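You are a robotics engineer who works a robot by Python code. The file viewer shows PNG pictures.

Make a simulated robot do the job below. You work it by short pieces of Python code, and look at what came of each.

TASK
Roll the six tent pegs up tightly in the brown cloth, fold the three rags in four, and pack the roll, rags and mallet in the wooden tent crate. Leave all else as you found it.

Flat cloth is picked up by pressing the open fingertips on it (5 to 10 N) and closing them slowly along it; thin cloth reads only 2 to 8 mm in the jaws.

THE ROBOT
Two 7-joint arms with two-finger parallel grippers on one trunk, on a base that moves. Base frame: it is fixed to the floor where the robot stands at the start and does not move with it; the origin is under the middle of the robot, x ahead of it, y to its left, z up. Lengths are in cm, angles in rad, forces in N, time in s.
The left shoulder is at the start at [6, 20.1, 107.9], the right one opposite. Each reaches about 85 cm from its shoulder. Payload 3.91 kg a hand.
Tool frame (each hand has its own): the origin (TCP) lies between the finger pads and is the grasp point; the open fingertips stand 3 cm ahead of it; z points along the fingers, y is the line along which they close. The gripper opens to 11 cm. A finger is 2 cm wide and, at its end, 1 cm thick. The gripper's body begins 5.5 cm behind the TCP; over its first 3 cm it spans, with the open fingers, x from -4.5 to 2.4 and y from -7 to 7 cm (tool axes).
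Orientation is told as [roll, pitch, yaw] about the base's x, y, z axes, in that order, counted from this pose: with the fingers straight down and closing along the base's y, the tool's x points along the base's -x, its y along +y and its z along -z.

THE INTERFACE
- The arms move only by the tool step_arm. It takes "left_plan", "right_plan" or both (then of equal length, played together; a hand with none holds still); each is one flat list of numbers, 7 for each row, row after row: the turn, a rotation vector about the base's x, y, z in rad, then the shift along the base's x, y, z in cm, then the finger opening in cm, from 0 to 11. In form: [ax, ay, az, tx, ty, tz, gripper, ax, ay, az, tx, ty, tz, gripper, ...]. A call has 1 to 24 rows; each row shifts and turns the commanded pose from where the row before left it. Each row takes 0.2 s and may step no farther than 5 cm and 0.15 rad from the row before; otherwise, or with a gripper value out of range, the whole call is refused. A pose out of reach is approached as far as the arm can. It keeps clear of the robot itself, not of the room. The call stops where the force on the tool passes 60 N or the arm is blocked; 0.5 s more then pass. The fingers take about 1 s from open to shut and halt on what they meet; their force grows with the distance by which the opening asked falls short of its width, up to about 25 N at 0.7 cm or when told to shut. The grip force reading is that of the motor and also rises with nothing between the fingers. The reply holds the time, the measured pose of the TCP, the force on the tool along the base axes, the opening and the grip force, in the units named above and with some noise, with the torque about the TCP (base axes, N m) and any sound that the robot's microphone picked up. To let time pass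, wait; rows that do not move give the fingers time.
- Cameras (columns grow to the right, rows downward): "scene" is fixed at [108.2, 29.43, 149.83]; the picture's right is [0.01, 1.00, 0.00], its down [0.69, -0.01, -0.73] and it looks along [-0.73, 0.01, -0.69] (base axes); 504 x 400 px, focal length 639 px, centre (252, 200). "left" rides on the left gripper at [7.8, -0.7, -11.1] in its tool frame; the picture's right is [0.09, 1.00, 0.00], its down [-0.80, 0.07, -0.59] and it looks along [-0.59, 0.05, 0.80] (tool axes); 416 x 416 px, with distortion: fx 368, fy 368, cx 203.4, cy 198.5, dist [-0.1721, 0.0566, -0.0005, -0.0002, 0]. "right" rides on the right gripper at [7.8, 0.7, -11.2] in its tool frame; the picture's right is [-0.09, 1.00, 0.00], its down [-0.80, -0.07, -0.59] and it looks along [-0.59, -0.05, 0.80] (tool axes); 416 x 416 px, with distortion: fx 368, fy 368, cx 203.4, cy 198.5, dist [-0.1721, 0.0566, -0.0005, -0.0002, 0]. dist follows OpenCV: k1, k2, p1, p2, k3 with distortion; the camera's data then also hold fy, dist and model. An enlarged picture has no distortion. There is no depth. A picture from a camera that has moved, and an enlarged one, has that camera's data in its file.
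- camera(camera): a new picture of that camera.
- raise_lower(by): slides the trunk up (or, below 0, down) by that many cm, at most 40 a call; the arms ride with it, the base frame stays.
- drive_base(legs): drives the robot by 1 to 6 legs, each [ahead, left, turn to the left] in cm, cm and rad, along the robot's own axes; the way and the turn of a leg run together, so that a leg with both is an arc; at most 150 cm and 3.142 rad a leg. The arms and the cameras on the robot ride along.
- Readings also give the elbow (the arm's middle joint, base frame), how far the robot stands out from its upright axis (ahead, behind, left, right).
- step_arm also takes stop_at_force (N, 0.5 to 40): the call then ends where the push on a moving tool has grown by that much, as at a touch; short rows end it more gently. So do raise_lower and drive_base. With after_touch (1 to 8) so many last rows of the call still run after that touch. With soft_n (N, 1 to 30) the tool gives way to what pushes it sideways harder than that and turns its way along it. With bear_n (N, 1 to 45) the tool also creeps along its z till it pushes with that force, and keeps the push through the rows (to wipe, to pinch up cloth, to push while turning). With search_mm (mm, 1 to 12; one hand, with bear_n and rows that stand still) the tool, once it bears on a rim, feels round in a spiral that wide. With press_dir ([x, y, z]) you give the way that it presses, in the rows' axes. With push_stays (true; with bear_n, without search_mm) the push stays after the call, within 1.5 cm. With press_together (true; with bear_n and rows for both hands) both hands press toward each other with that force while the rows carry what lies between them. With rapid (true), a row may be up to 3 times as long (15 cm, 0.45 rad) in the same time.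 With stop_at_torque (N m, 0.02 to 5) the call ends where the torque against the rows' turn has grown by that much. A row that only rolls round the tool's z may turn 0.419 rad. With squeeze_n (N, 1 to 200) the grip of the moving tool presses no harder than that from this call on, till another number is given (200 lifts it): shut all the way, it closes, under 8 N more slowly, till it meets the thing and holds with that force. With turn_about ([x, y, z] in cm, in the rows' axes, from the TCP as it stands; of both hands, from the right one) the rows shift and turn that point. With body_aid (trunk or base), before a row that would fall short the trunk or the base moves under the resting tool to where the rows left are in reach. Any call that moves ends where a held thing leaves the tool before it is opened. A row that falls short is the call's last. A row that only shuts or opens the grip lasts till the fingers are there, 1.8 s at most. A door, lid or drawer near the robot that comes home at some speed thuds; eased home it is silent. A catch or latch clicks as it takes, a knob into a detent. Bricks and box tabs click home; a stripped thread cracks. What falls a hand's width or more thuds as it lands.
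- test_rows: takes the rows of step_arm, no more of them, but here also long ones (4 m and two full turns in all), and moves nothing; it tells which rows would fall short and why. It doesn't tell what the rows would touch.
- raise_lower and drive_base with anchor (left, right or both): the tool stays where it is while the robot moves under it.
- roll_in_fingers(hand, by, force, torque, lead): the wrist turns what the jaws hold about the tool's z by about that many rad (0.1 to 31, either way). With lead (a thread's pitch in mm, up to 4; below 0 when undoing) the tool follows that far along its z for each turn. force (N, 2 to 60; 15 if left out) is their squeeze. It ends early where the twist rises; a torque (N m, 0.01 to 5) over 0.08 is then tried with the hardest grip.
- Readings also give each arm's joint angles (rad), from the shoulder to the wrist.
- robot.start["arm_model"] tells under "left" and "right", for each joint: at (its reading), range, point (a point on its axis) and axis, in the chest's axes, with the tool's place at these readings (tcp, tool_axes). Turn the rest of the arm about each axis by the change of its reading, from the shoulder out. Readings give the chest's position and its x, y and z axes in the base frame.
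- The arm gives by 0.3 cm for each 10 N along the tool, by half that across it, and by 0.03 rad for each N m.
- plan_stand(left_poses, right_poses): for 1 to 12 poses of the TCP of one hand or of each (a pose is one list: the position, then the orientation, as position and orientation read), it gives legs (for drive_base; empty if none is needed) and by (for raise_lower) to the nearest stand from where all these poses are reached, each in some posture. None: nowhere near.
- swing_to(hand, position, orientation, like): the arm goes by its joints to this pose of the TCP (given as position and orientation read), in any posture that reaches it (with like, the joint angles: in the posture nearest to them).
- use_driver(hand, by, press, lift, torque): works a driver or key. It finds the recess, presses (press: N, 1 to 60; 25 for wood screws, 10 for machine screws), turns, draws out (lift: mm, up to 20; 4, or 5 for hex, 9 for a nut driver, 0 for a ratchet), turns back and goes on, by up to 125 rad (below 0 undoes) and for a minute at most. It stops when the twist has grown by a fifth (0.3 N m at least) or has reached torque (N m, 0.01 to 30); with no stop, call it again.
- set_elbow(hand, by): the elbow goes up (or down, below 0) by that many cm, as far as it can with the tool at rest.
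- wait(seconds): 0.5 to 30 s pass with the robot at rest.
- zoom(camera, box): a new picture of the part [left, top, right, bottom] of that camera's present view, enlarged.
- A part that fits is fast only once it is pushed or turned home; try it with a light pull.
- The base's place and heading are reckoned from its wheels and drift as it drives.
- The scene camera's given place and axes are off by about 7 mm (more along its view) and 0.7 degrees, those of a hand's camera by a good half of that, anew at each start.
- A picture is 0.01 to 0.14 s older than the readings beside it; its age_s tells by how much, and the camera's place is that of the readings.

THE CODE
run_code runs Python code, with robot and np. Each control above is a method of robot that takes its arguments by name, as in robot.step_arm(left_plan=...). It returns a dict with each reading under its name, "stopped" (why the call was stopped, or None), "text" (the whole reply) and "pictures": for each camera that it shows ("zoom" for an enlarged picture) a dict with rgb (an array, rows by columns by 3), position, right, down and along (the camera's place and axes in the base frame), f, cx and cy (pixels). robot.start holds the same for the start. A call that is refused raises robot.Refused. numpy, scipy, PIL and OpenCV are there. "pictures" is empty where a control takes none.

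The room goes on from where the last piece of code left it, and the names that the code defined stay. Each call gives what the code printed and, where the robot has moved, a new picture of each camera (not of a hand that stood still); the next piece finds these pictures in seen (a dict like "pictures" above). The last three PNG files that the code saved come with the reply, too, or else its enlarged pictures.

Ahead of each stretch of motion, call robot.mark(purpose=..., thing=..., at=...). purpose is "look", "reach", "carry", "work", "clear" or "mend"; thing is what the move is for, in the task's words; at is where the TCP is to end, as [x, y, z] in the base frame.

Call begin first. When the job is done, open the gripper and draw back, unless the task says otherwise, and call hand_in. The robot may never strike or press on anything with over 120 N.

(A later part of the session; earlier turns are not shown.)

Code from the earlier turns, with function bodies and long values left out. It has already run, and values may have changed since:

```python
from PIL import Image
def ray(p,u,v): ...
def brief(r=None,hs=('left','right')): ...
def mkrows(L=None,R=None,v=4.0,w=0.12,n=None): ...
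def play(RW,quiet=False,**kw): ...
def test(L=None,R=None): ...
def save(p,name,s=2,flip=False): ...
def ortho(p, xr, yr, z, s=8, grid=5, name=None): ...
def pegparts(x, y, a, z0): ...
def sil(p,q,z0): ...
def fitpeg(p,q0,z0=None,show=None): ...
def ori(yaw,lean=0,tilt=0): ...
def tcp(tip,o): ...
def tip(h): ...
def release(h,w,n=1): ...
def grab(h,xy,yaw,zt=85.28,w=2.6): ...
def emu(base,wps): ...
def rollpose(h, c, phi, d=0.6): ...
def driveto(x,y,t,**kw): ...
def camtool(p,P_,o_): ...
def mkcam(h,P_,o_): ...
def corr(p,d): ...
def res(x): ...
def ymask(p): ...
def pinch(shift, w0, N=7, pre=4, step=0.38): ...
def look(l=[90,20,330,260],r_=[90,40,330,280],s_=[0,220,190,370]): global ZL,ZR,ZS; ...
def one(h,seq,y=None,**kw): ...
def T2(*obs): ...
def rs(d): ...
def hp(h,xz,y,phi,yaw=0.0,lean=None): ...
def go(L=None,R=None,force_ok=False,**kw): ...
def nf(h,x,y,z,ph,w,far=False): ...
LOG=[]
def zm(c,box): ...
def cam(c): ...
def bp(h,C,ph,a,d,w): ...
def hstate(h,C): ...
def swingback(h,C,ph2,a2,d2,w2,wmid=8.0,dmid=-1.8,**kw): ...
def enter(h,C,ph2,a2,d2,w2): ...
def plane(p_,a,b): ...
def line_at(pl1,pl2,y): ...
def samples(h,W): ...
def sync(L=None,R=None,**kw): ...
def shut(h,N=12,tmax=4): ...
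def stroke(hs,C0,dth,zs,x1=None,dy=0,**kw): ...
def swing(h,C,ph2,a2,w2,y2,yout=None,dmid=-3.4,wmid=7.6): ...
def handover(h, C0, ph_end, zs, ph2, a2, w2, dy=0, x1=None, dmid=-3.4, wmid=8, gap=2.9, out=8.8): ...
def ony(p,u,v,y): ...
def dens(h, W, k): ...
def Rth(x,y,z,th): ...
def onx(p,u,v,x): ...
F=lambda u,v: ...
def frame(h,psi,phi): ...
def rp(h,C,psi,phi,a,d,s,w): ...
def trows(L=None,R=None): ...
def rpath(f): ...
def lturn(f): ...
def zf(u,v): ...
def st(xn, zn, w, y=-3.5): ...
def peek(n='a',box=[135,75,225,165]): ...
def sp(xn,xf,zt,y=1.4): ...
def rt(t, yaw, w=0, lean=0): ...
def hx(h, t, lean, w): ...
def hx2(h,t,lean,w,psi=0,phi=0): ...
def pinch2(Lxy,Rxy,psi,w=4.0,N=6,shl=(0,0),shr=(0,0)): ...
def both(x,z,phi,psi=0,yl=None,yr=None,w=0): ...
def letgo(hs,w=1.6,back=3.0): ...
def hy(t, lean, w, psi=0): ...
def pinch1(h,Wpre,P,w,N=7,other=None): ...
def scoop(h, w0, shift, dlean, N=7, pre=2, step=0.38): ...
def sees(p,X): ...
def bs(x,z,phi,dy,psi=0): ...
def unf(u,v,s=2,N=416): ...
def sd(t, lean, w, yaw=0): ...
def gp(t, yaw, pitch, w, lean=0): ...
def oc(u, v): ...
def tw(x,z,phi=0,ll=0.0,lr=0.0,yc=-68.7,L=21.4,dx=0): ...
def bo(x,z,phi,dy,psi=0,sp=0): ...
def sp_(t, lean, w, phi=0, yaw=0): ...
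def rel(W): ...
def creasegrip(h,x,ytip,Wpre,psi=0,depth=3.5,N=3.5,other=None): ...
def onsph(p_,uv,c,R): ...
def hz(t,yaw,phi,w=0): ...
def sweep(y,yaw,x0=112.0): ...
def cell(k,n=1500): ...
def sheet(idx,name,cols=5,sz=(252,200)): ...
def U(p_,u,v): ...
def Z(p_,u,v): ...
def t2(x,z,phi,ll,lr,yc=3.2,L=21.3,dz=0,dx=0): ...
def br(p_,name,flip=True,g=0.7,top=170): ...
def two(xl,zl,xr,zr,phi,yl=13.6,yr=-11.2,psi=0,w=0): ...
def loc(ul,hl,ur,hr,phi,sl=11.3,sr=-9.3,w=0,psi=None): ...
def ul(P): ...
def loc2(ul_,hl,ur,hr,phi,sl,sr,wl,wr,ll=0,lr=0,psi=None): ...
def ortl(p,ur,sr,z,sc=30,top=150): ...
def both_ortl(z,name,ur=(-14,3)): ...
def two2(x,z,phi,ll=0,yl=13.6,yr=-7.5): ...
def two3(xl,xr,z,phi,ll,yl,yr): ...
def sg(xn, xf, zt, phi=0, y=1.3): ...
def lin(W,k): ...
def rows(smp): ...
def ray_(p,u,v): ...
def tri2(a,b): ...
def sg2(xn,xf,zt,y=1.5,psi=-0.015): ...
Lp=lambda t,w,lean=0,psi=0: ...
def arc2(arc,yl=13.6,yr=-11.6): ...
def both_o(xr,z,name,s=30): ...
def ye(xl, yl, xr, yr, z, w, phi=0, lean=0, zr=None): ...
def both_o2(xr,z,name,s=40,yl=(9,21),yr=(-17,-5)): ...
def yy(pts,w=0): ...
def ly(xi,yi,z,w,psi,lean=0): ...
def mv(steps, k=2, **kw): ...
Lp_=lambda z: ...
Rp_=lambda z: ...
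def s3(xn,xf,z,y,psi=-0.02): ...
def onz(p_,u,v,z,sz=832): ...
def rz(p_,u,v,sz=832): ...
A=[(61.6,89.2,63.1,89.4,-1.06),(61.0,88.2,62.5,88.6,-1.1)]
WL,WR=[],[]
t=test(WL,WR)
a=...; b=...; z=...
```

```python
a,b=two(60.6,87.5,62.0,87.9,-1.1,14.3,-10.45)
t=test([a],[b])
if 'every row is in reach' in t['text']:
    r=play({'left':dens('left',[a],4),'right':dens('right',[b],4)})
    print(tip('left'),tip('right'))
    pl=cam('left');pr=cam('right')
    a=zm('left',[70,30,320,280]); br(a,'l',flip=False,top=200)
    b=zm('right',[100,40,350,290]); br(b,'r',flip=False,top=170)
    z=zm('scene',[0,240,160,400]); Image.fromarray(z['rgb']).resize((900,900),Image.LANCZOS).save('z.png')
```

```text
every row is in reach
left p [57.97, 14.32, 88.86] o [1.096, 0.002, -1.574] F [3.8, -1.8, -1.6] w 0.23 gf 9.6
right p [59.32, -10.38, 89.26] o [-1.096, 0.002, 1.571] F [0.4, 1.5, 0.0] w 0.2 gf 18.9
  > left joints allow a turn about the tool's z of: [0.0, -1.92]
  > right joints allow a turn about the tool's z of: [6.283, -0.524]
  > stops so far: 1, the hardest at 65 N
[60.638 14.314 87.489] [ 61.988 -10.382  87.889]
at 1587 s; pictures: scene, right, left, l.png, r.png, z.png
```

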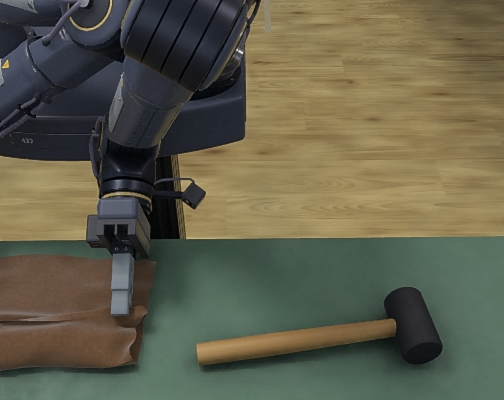

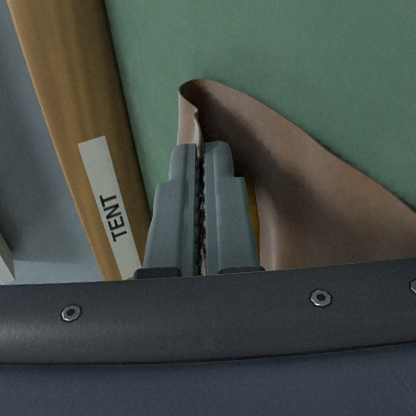

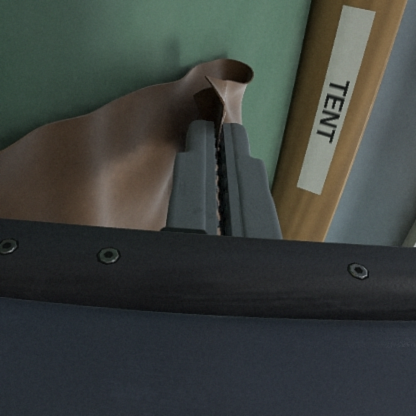

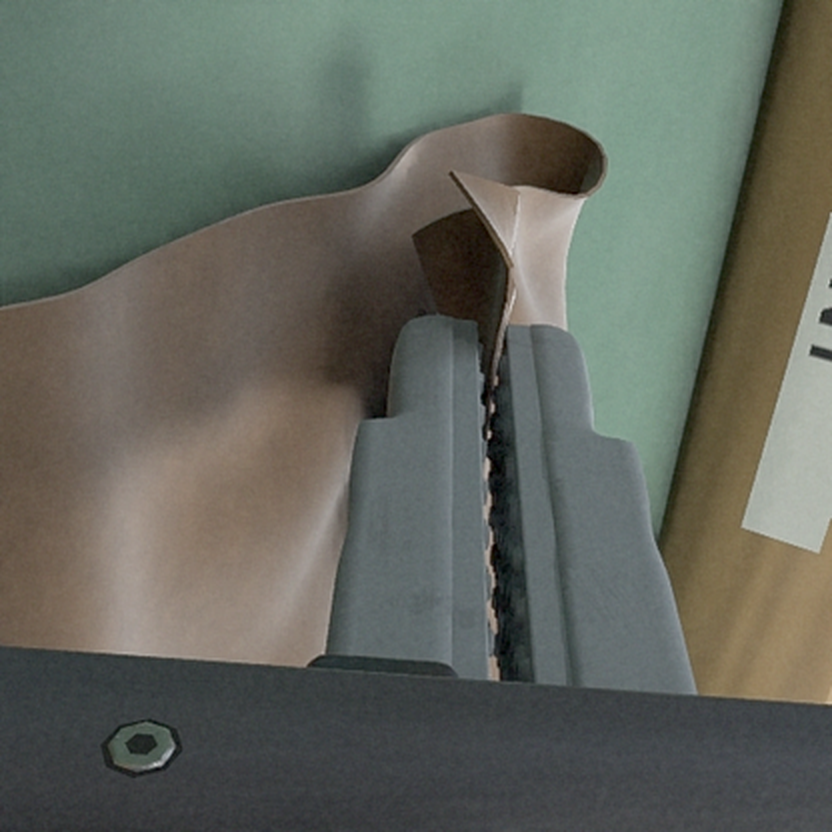

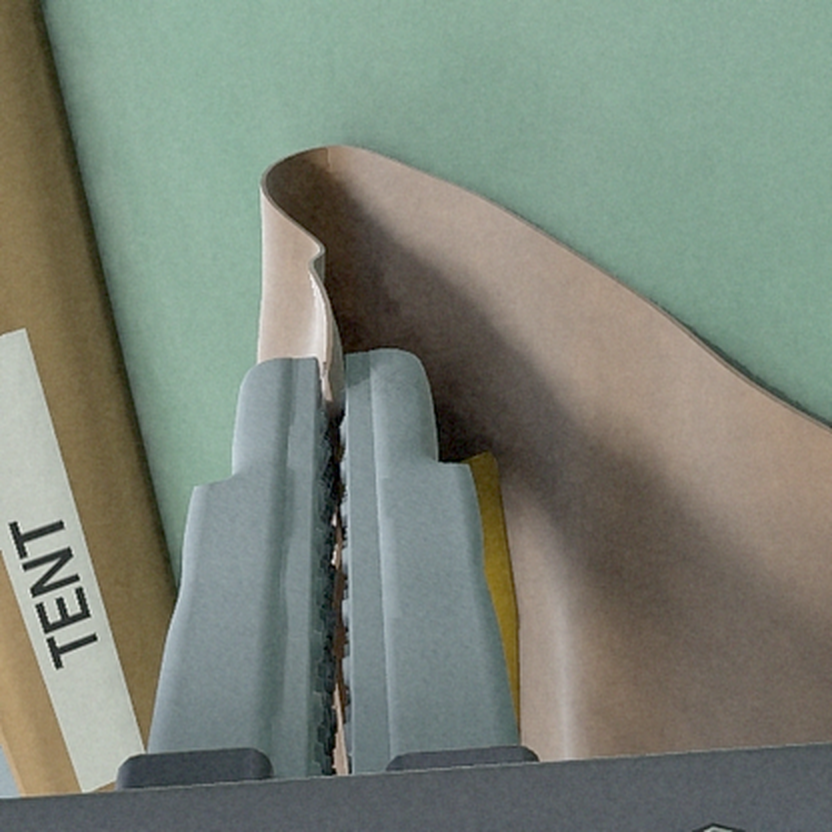

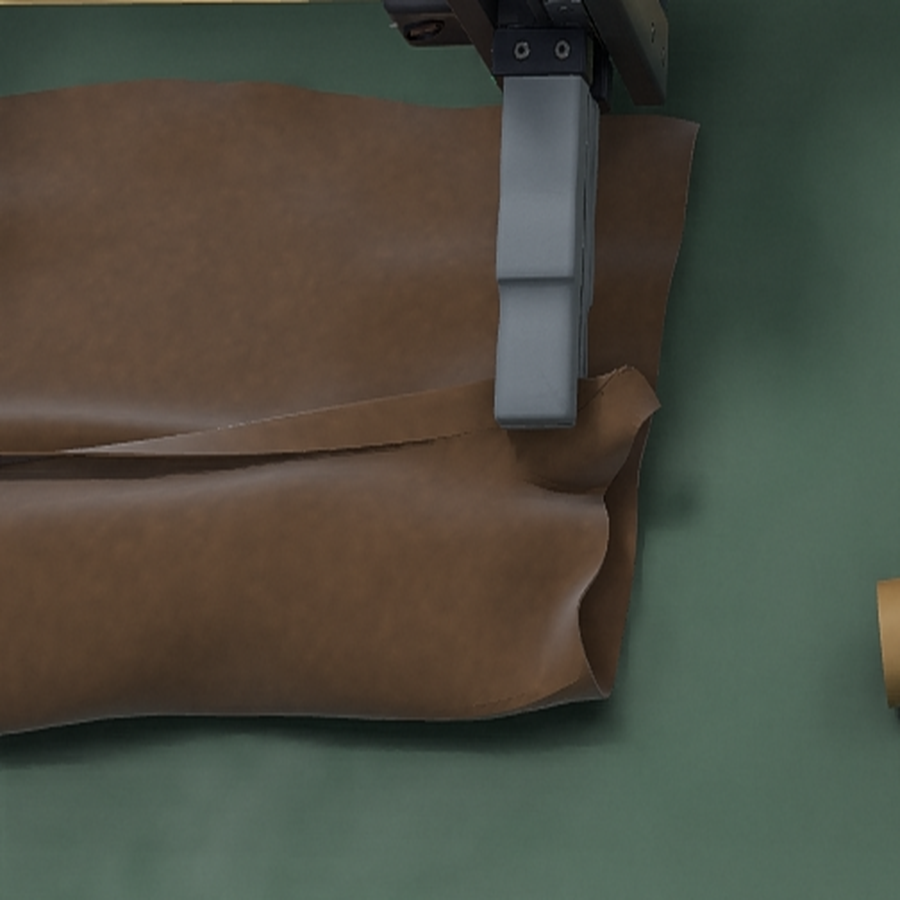

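```python
robot.mark(purpose='clear',thing='brown cloth',at=[54,14.3,95])
r=letgo(['left','right'],w=1.5,back=3.6)
a,b=two(56.5,93,57,93,-0.7,14.3,-10.4,w=3)
go([a],[b],v=2.5)
print(tip('left'),tip('right'))
pl=cam('left');pr=cam('right')
br(pl,'l',flip=False,top=200);br(pr,'r',flip=False,top=200)
z=zm('scene',[0,240,160,400]); Image.fromarray(z['rgb']).resize((900,900),Image.LANCZOS).save('z.png')
```

```text
left p [54.51, 14.26, 95.38] o [0.696, -0.004, -1.569] F [2.9, 0.4, -0.9] w 3.02 gf 0.1
right p [54.98, -10.44, 95.42] o [-0.702, 0.003, 1.569] F [0.4, -0.1, -0.5] w 3.02 gf 0.0
  > left joints allow a turn about the tool's z of: [2.618, -2.967]
  > right joints allow a turn about the tool's z of: [6.283, -1.222]
  > stops so far: 2, the hardest at 65 N
[56.433 14.254 93.078] [ 56.917 -10.45   93.129]
at 1590 s; pictures: scene, right, left, l.png, r.png, z.png
```

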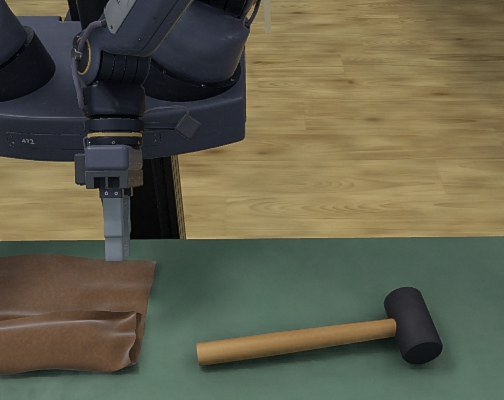

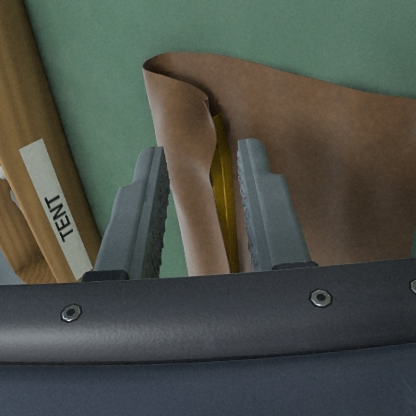

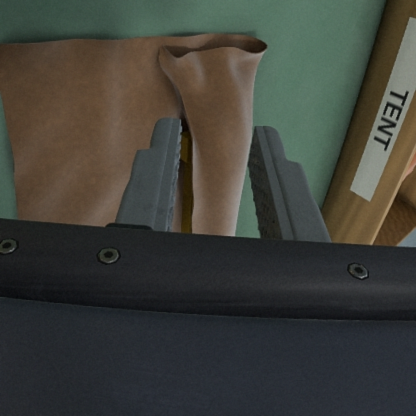

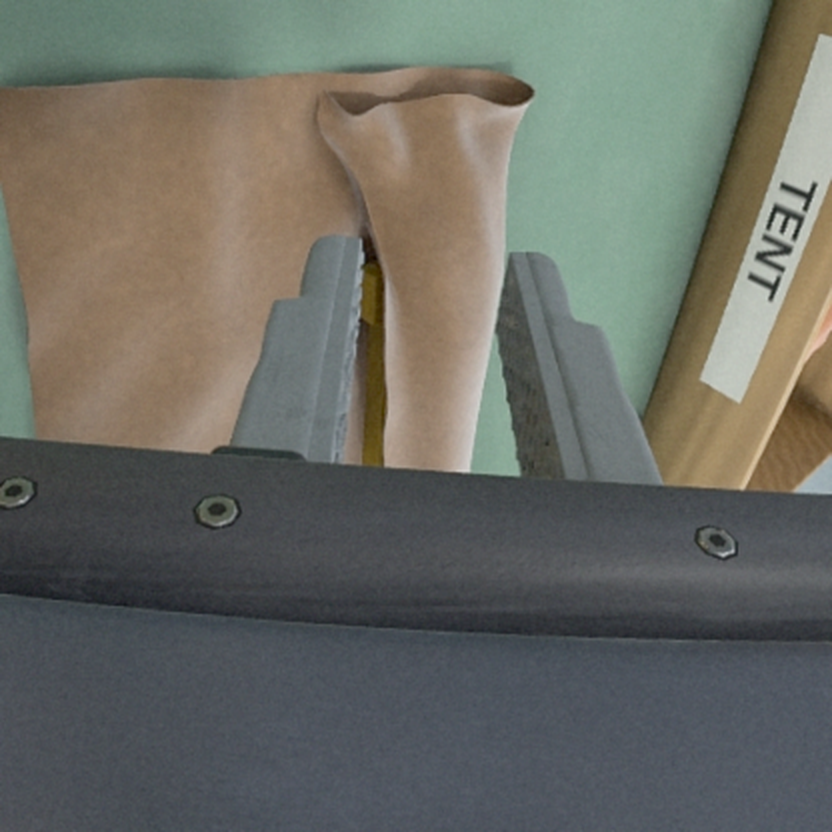

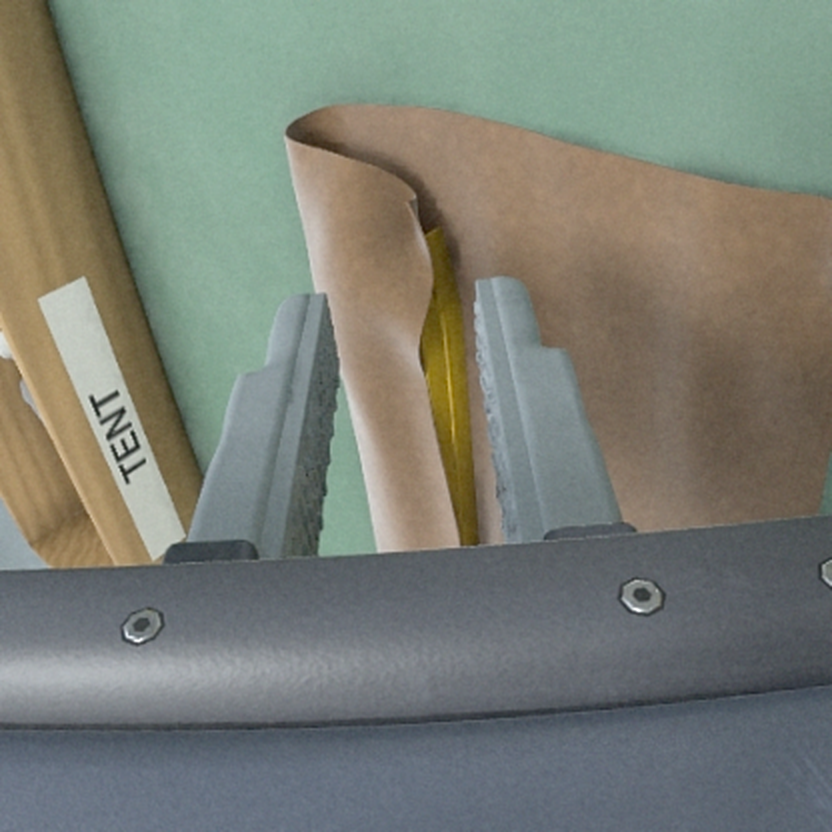

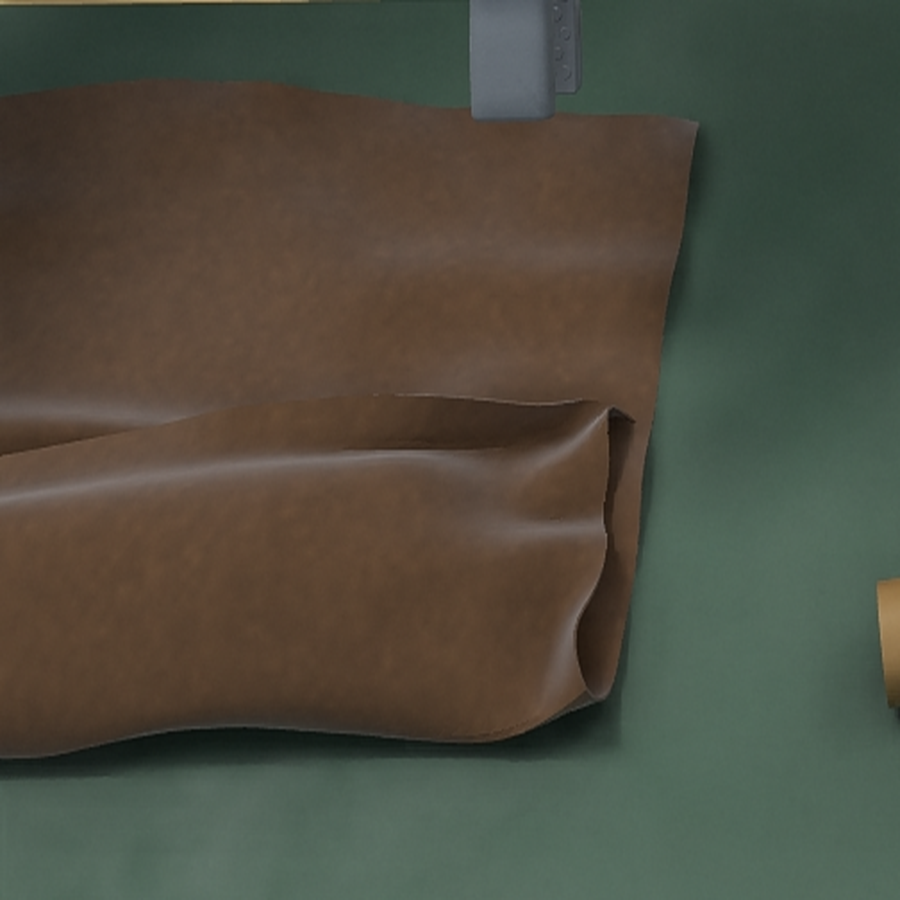

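```python
print(r['stopped']); print(r['text'])
ps=cam('scene')
a=ortho(pl,(46,72),(2,20),85.3,s=28,grid=2);b=ortho(pr,(46,72),(-16,2),85.3,s=28,grid=2)
Image.fromarray((255*np.clip(np.hstack([np.array(a),np.array(b)])/190,0,1)**0.8).astype('u1')).save('o.png')
a=ortho(pl,(46,72),(2,20),87.6,s=28,grid=2);b=ortho(pr,(46,72),(-16,2),87.6,s=28,grid=2)
Image.fromarray((255*np.clip(np.hstack([np.array(a),np.array(b)])/190,0,1)**0.8).astype('u1')).save('o2.png')
b=zm('right',[130,40,300,210]); br(b,'r',flip=False,top=200)
```

```text
stopped in row 5 (left hand): the arm was blocked (arm near the robot's body); the commanded pose is now the measured one
time: 1588.9
left_position: [57.92, 14.39, 89.13]
left_orientation: [1.101, 0.002, -1.569]
left_contact_force: [3.6, -0.1, -1.8]
left_moment: [0.0, -0.02, 0.04]
left_gripper_width: 1.51
left_grasp_force: 0.0
left_joint angles: [-0.154, 1.36, 0.155, 2.316, -2.742, 1.682, 1.243]
left_elbow: [55.8, 24.3, 123.1]
right_position: [59.31, -10.43, 89.51]
right_orientation: [-1.101, -0.004, 1.571]
right_contact_force: [0.4, -0.2, -0.3]
right_moment: [0.0, -0.02, 0.03]
right_gripper_width: 1.51
right_grasp_force: 0.1
right_joint angles: [-0.909, 1.71, -0.826, 2.384, 0.283, -1.354, -0.695]
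right_elbow: [43.6, 12.8, 119.4]
left joints allow a turn about the tool's z of: [0.175, -1.92]
right joints allow a turn about the tool's z of: [6.283, -0.175]
trunk travel left (down, up): [-59.1, -0.1]
robot x, y, heading: [17.01, 6.92, -0.005]
stands out: [46.0, 29.0, 29.0, 30.0]
chest position: [17.21, 6.83, 114.68]
chest axes: [[1.0, -0.0081, -0.0019], [0.0081, 1.0, -0.0003], [0.0019, 0.0003, 1.0]]
stops so far: 2, the hardest at 65 N
stopped in row 5 (left hand): the arm was blocked (arm near the robot's body); the commanded pose is now the measured one
at 1590 s; pictures: o.png, o2.png, r.png
```

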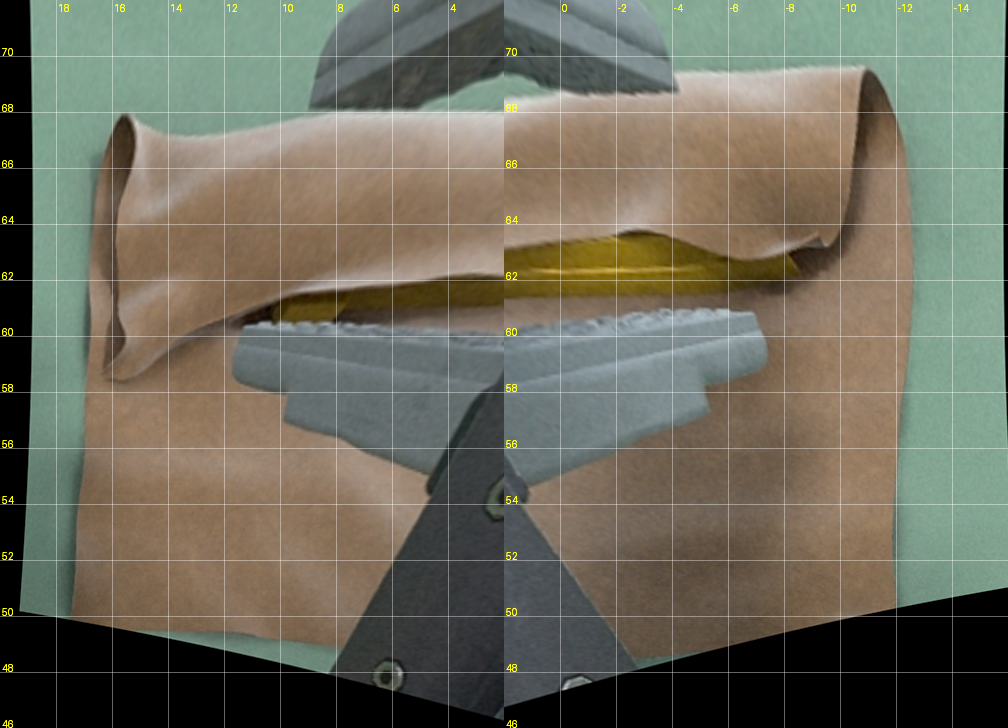

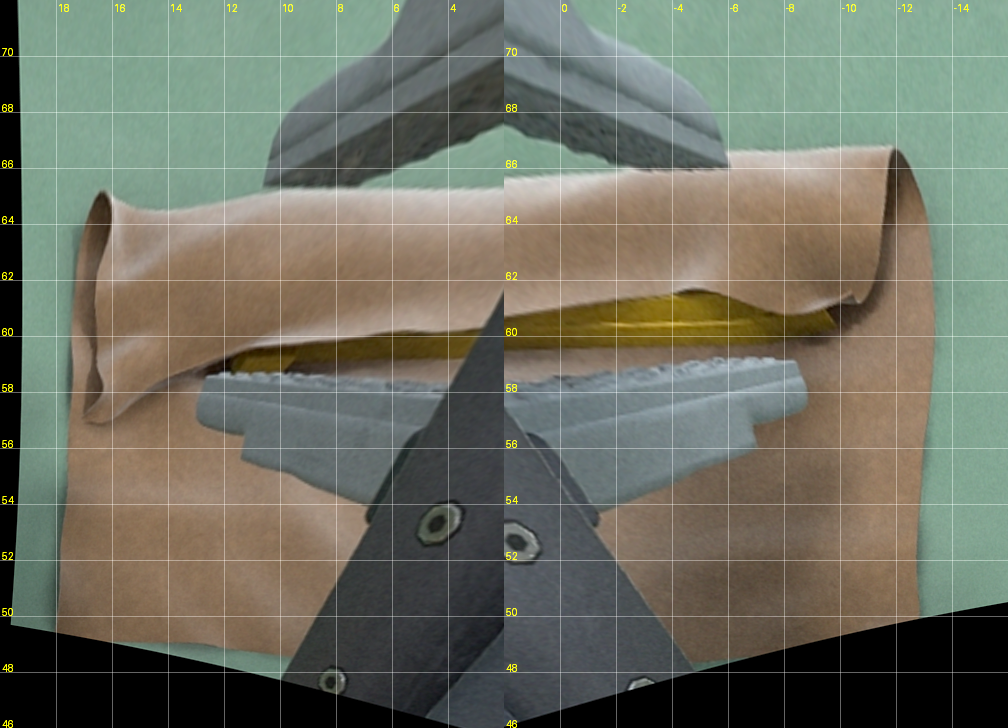

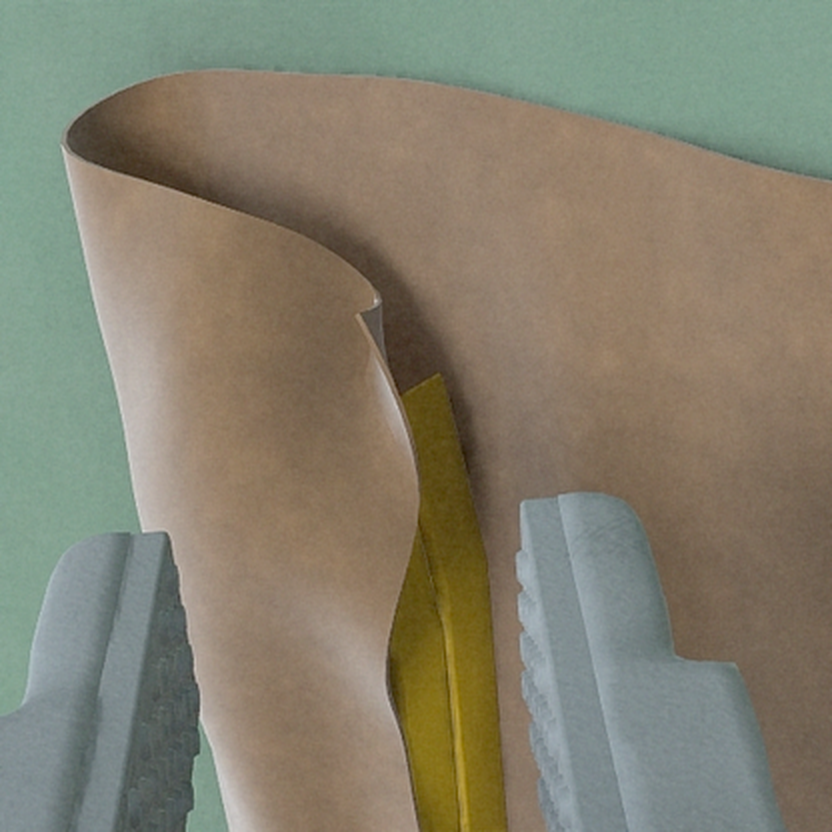

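```python
def o3(p_,zs,xr=(56,72),yr=(-14,18),s=30):
    ims=[np.array(ortho(p_,xr,yr,z_,s=s,grid=2)) for z_ in zs]
    return np.vstack(ims)
im=o3(z,[85.2,87.0],yr=(-2,20),s=32)
Image.fromarray((255*np.clip(im/130,0,1)**0.8).astype('u1')).save('o.png')
```

```text
at 1590 s; pictures: o.png
```

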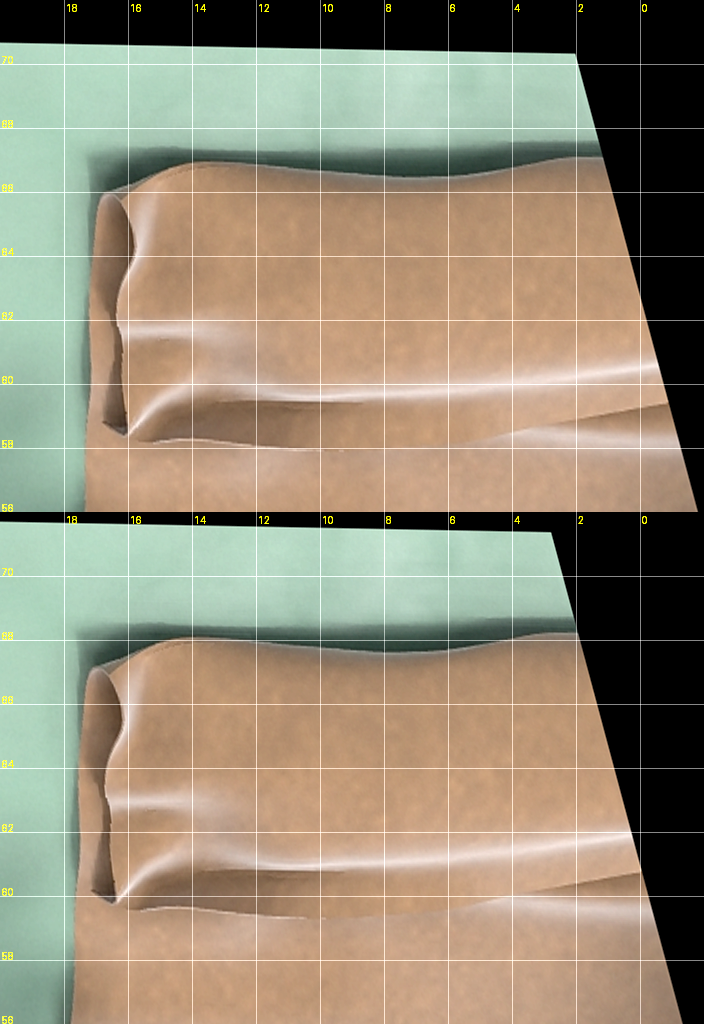

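```python
for i,(c,t_,p_) in enumerate(LOG[-26:]): print(i-26,c,t_,p_['rgb'].shape,round(p_['f']))
```

```text
-26 scene 1579.2 (400, 504, 3) 1278
-25 left 1582.6 (416, 416, 3) 368
-24 right 1582.6 (416, 416, 3) 368
-23 scene 1582.6 (400, 504, 3) 1420
-22 left 1582.6 (416, 416, 3) 973
-21 right 1582.6 (416, 416, 3) 968
-20 left 1584.3 (416, 416, 3) 368
-19 right 1584.3 (416, 416, 3) 368
-18 left 1584.3 (416, 416, 3) 579
-17 right 1584.3 (416, 416, 3) 580
-16 scene 1584.3 (400, 504, 3) 1597
-15 left 1586.1 (416, 416, 3) 368
-14 right 1586.1 (416, 416, 3) 368
-13 left 1586.1 (416, 416, 3) 579
-12 right 1586.1 (416, 416, 3) 580
-11 scene 1586.1 (400, 504, 3) 1597
-10 left 1587.4 (416, 416, 3) 368
-9 right 1587.4 (416, 416, 3) 368
-8 left 1587.4 (416, 416, 3) 579
-7 right 1587.4 (416, 416, 3) 580
-6 scene 1587.4 (400, 504, 3) 1597
-5 left 1590.2 (416, 416, 3) 368
-4 right 1590.2 (416, 416, 3) 368
-3 scene 1590.2 (400, 504, 3) 1597
-2 scene 1590.2 (400, 504, 3) 639
-1 right 1590.2 (416, 416, 3) 863
at 1590 s; pictures: none, as the robot has not moved
```

```python
idxL=[-25,-20,-15,-10,-5];idxR=[-24,-19,-14,-9,-4]
Ls=[LOG[i][2] for i in idxL];Rs=[LOG[i][2] for i in idxR]
ims=[np.hstack([np.array(ortho(a_,(58,66),(3,15),85.2,s=30,grid=1)),np.array(ortho(b_,(58,66),(-12,0),85.2,s=30,grid=1))]) for a_,b_ in zip(Ls,Rs)]
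Image.fromarray((255*np.clip(np.vstack(ims)/170,0,1)**0.7).astype('u1')).save('o.png')
z1=zm('left',[150,100,240,240]); Image.fromarray((255*np.clip(z1['rgb']/170,0,1)**0.7).astype('u1')).resize((832,832),Image.LANCZOS).save('l.png')
```

```text
at 1590 s; pictures: o.png, l.png
```

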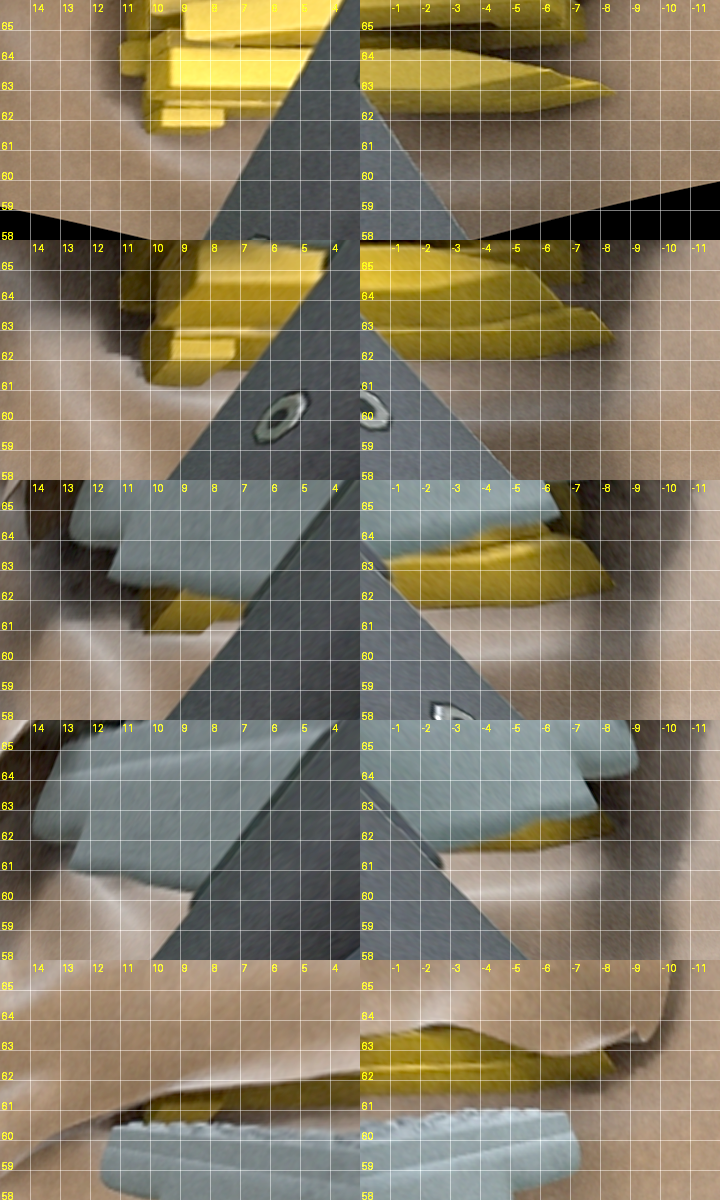

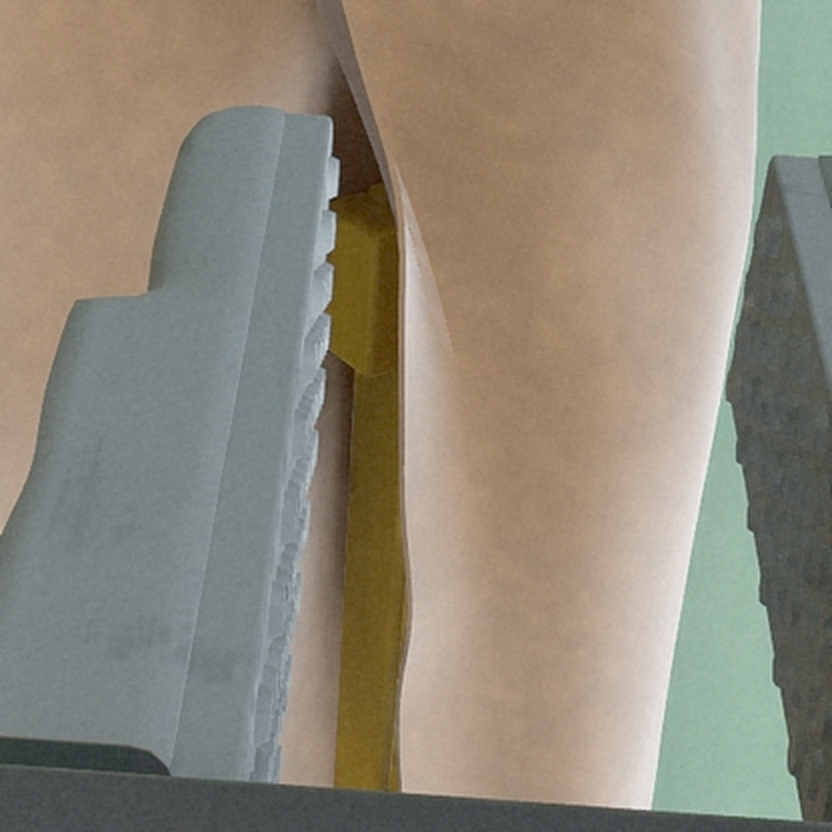

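```python
robot.mark(purpose='reach',thing='tent pegs in the brown cloth',at=[64.2,6.8,88.7])
WL=[hx2('left',(60.5,10.5,93.2),0.1,5.5,0,-0.35),hx2('left',(64.2,6.3,90.2),0.2,7.0,0.03,0)]
WR=[hx2('right',(61,-7.5,93.2),-0.1,5.5,0,-0.35),hx2('right',(64.8,-4.3,90.2),-0.2,7.0,0.03,0)]
t=test(WL+[hx2('left',(64.2,6.3,85.7),0.2,7.0,0.03,0)],WR+[hx2('right',(64.8,-4.3,85.7),-0.2,7.0,0.03,0)])
if 'every row is in reach' in t['text']:
    go(WL,WR,v=2.5)
    print(tip('left'),tip('right'))
    pl=cam('left');pr=cam('right')
    br(pl,'l',flip=False,top=200);br(pr,'r',flip=False,top=200)
    a=ortho(pl,(56,72),(1,19),86.5,s=28,grid=1);b=ortho(pr,(56,72),(-15,3),86.5,s=28,grid=1)
    Image.fromarray((255*np.clip(np.hstack([np.array(a),np.array(b)])/190,0,1)**0.8).astype('u1')).save('o.png')
```

```text
every row is in reach
left p [64.19, 6.86, 93.11] o [0.003, -0.199, -1.545] F [0.2, 1.0, -0.4] w 7.02 gf 0.0
right p [64.8, -4.9, 93.17] o [0.004, -0.199, 1.599] F [0.1, -0.1, -0.4] w 7.02 gf 0.2
  > left joints allow a turn about the tool's z of: [2.618, -4.887]
  > right joints allow a turn about the tool's z of: [5.236, -2.269]
  > stops so far: 2, the hardest at 65 N
[64.214  6.267 90.169] [64.771 -4.308 90.229]
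at 1592 s; pictures: scene, right, left, l.png, r.png, o.png
```

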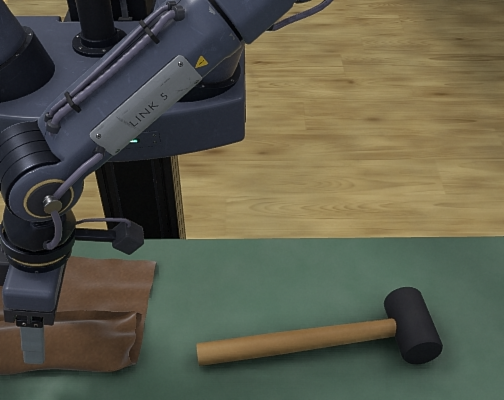

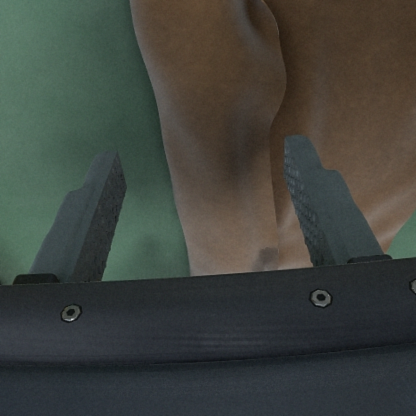

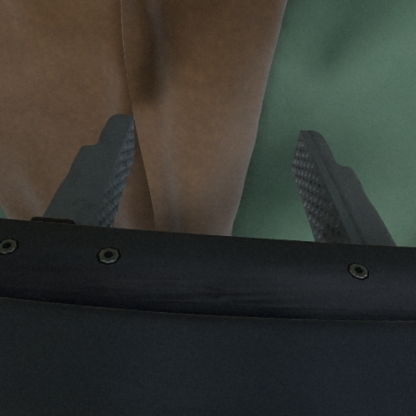

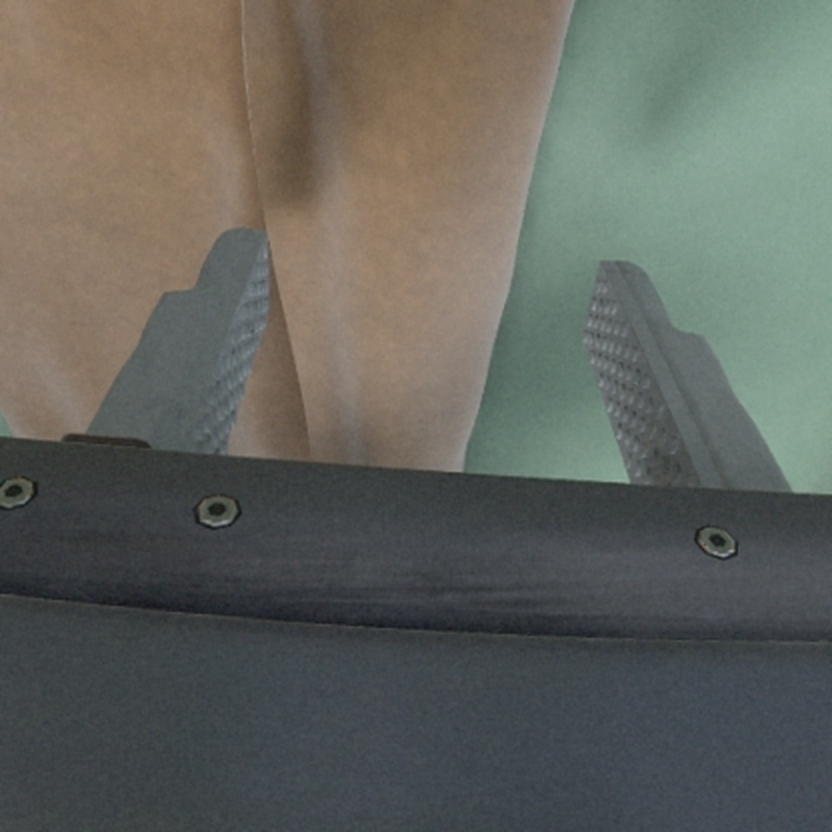

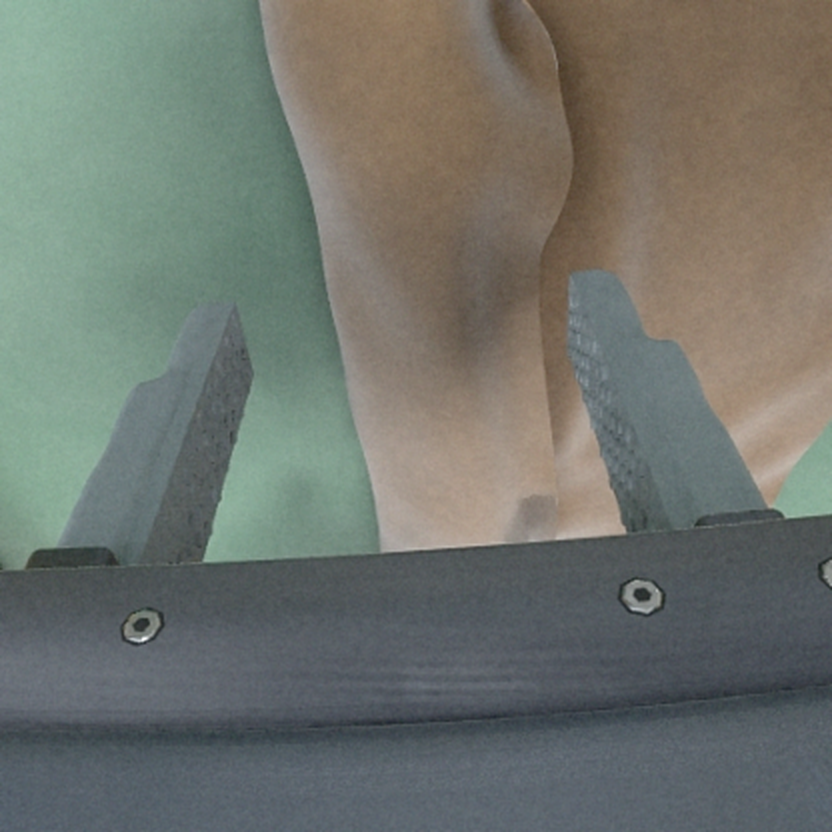

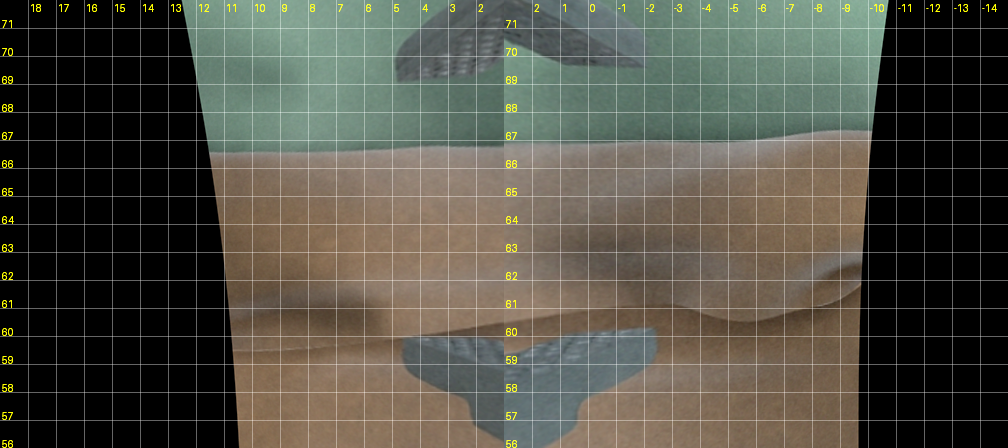

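```python
robot.mark(purpose='work',thing='tent pegs in the brown cloth',at=[64.0,6.9,88.7])
WL=[hx2('left',(64.0,6.3,88.6),0.2,6.6,0.03,0)];WR=[hx2('right',(64.5,-4.3,88.6),-0.2,6.3,0.03,0)]
go(WL,WR,v=0.8,quiet=True)
WL=[hx2('left',(64.0,6.3,85.75),0.2,6.6,0.03,0)];WR=[hx2('right',(64.5,-4.3,85.75),-0.2,6.3,0.03,0)]
r=go(WL,WR,v=0.4,stop_at_force=3)
print(tip('left'),tip('right'))
pl=cam('left');pr=cam('right')
br(pl,'l',flip=False,top=160);br(pr,'r',flip=False,top=180)
z=zm('scene',[0,240,160,400]); Image.fromarray(z['rgb']).resize((900,900),Image.LANCZOS).save('z.png')
```

```text
left p [63.99, 6.86, 88.74] o [0.003, -0.199, -1.545] F [0.5, 0.9, -0.3] w 6.7 gf 0.1
right p [64.62, -4.87, 88.74] o [-0.003, -0.201, 1.6] F [0.2, 0.2, 0.0] w 6.32 gf 0.0
  > left joints allow a turn about the tool's z of: [2.618, -5.061]
  > right joints allow a turn about the tool's z of: [5.411, -2.269]
  > stops so far: 2, the hardest at 65 N
[64.014  6.267 85.799] [64.612 -4.271 85.8  ]
at 1596 s; pictures: scene, right, left, l.png, r.png, z.png
```

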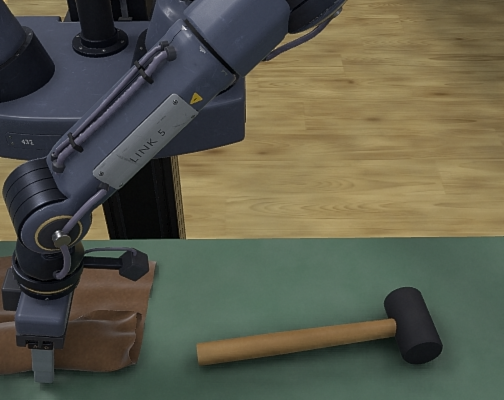

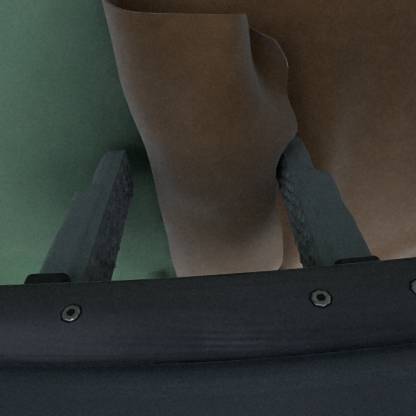

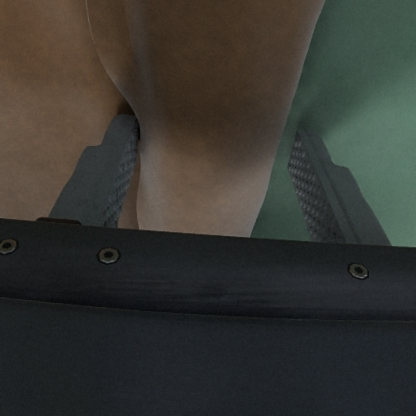

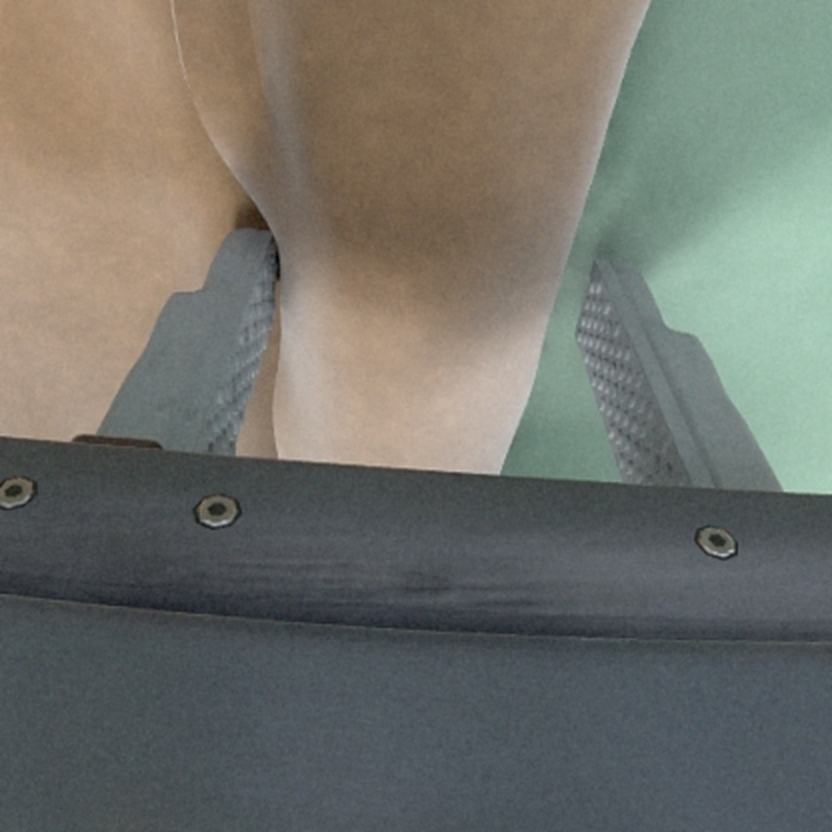

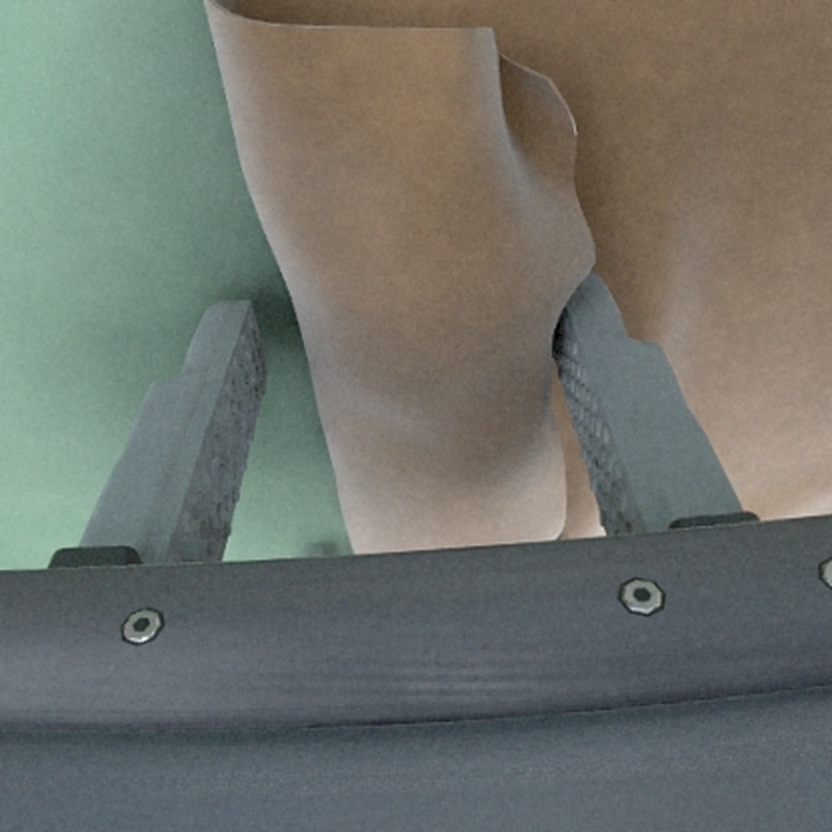

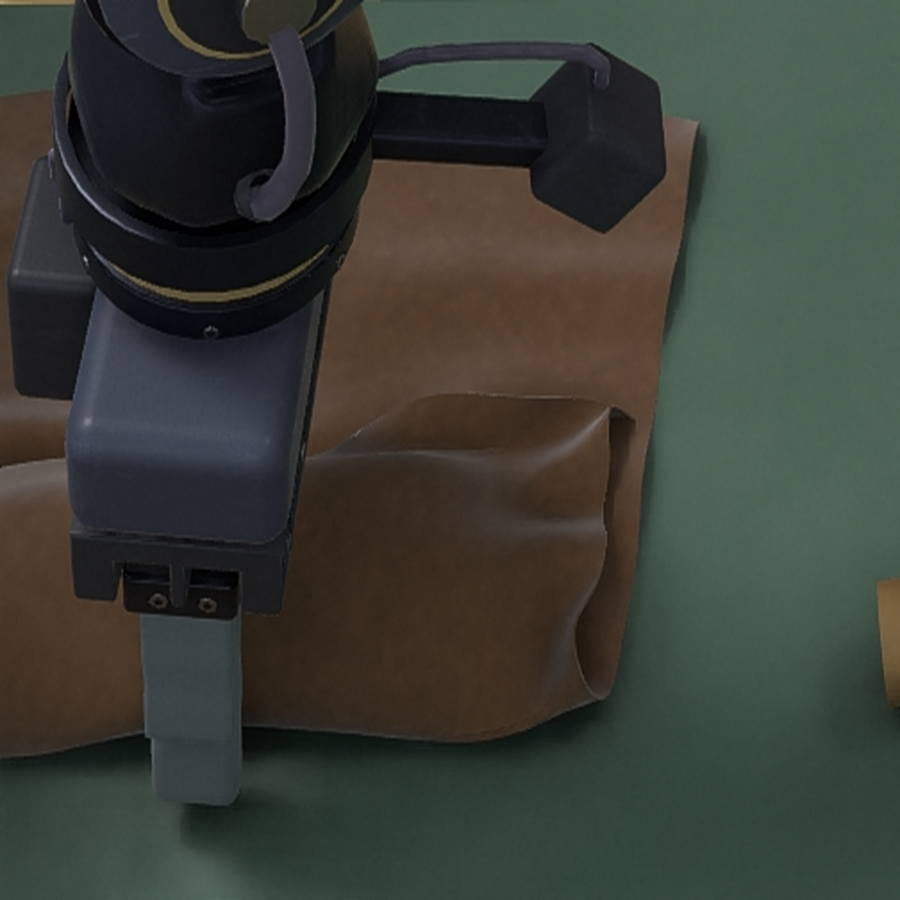

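```python
wl=[6.2,5.8,5.4,5.0,4.6,4.6];wr=[5.95,5.6,5.25,4.9,4.55,4.55]
RW={'left':[[0,0,0,0,0,0,w_] for w_ in wl],'right':[[0,0,0,-0.06 if i<5 else 0,0,0,w_] for i,w_ in enumerate(wr)]}
r=play(RW,squeeze_n=6)
pl=cam('left');pr=cam('right')
br(pl,'l',flip=False,top=160);br(pr,'r',flip=False,top=180)
z=zm('scene',[0,240,160,400]); Image.fromarray(z['rgb']).resize((900,900),Image.LANCZOS).save('z.png')
```

```text
left p [64.0, 6.91, 88.79] o [0.0, -0.197, -1.538] F [0.3, 0.8, -0.3] w 4.64 gf 0.1
right p [64.36, -4.91, 88.73] o [0.002, -0.202, 1.599] F [0.1, 0.1, -0.5] w 4.52 gf 0.2
  > left joints allow a turn about the tool's z of: [2.618, -5.061]
  > right joints allow a turn about the tool's z of: [5.411, -2.269]
  > stops so far: 2, the hardest at 65 N
at 1603 s; pictures: scene, right, left, l.png, r.png, z.png
```

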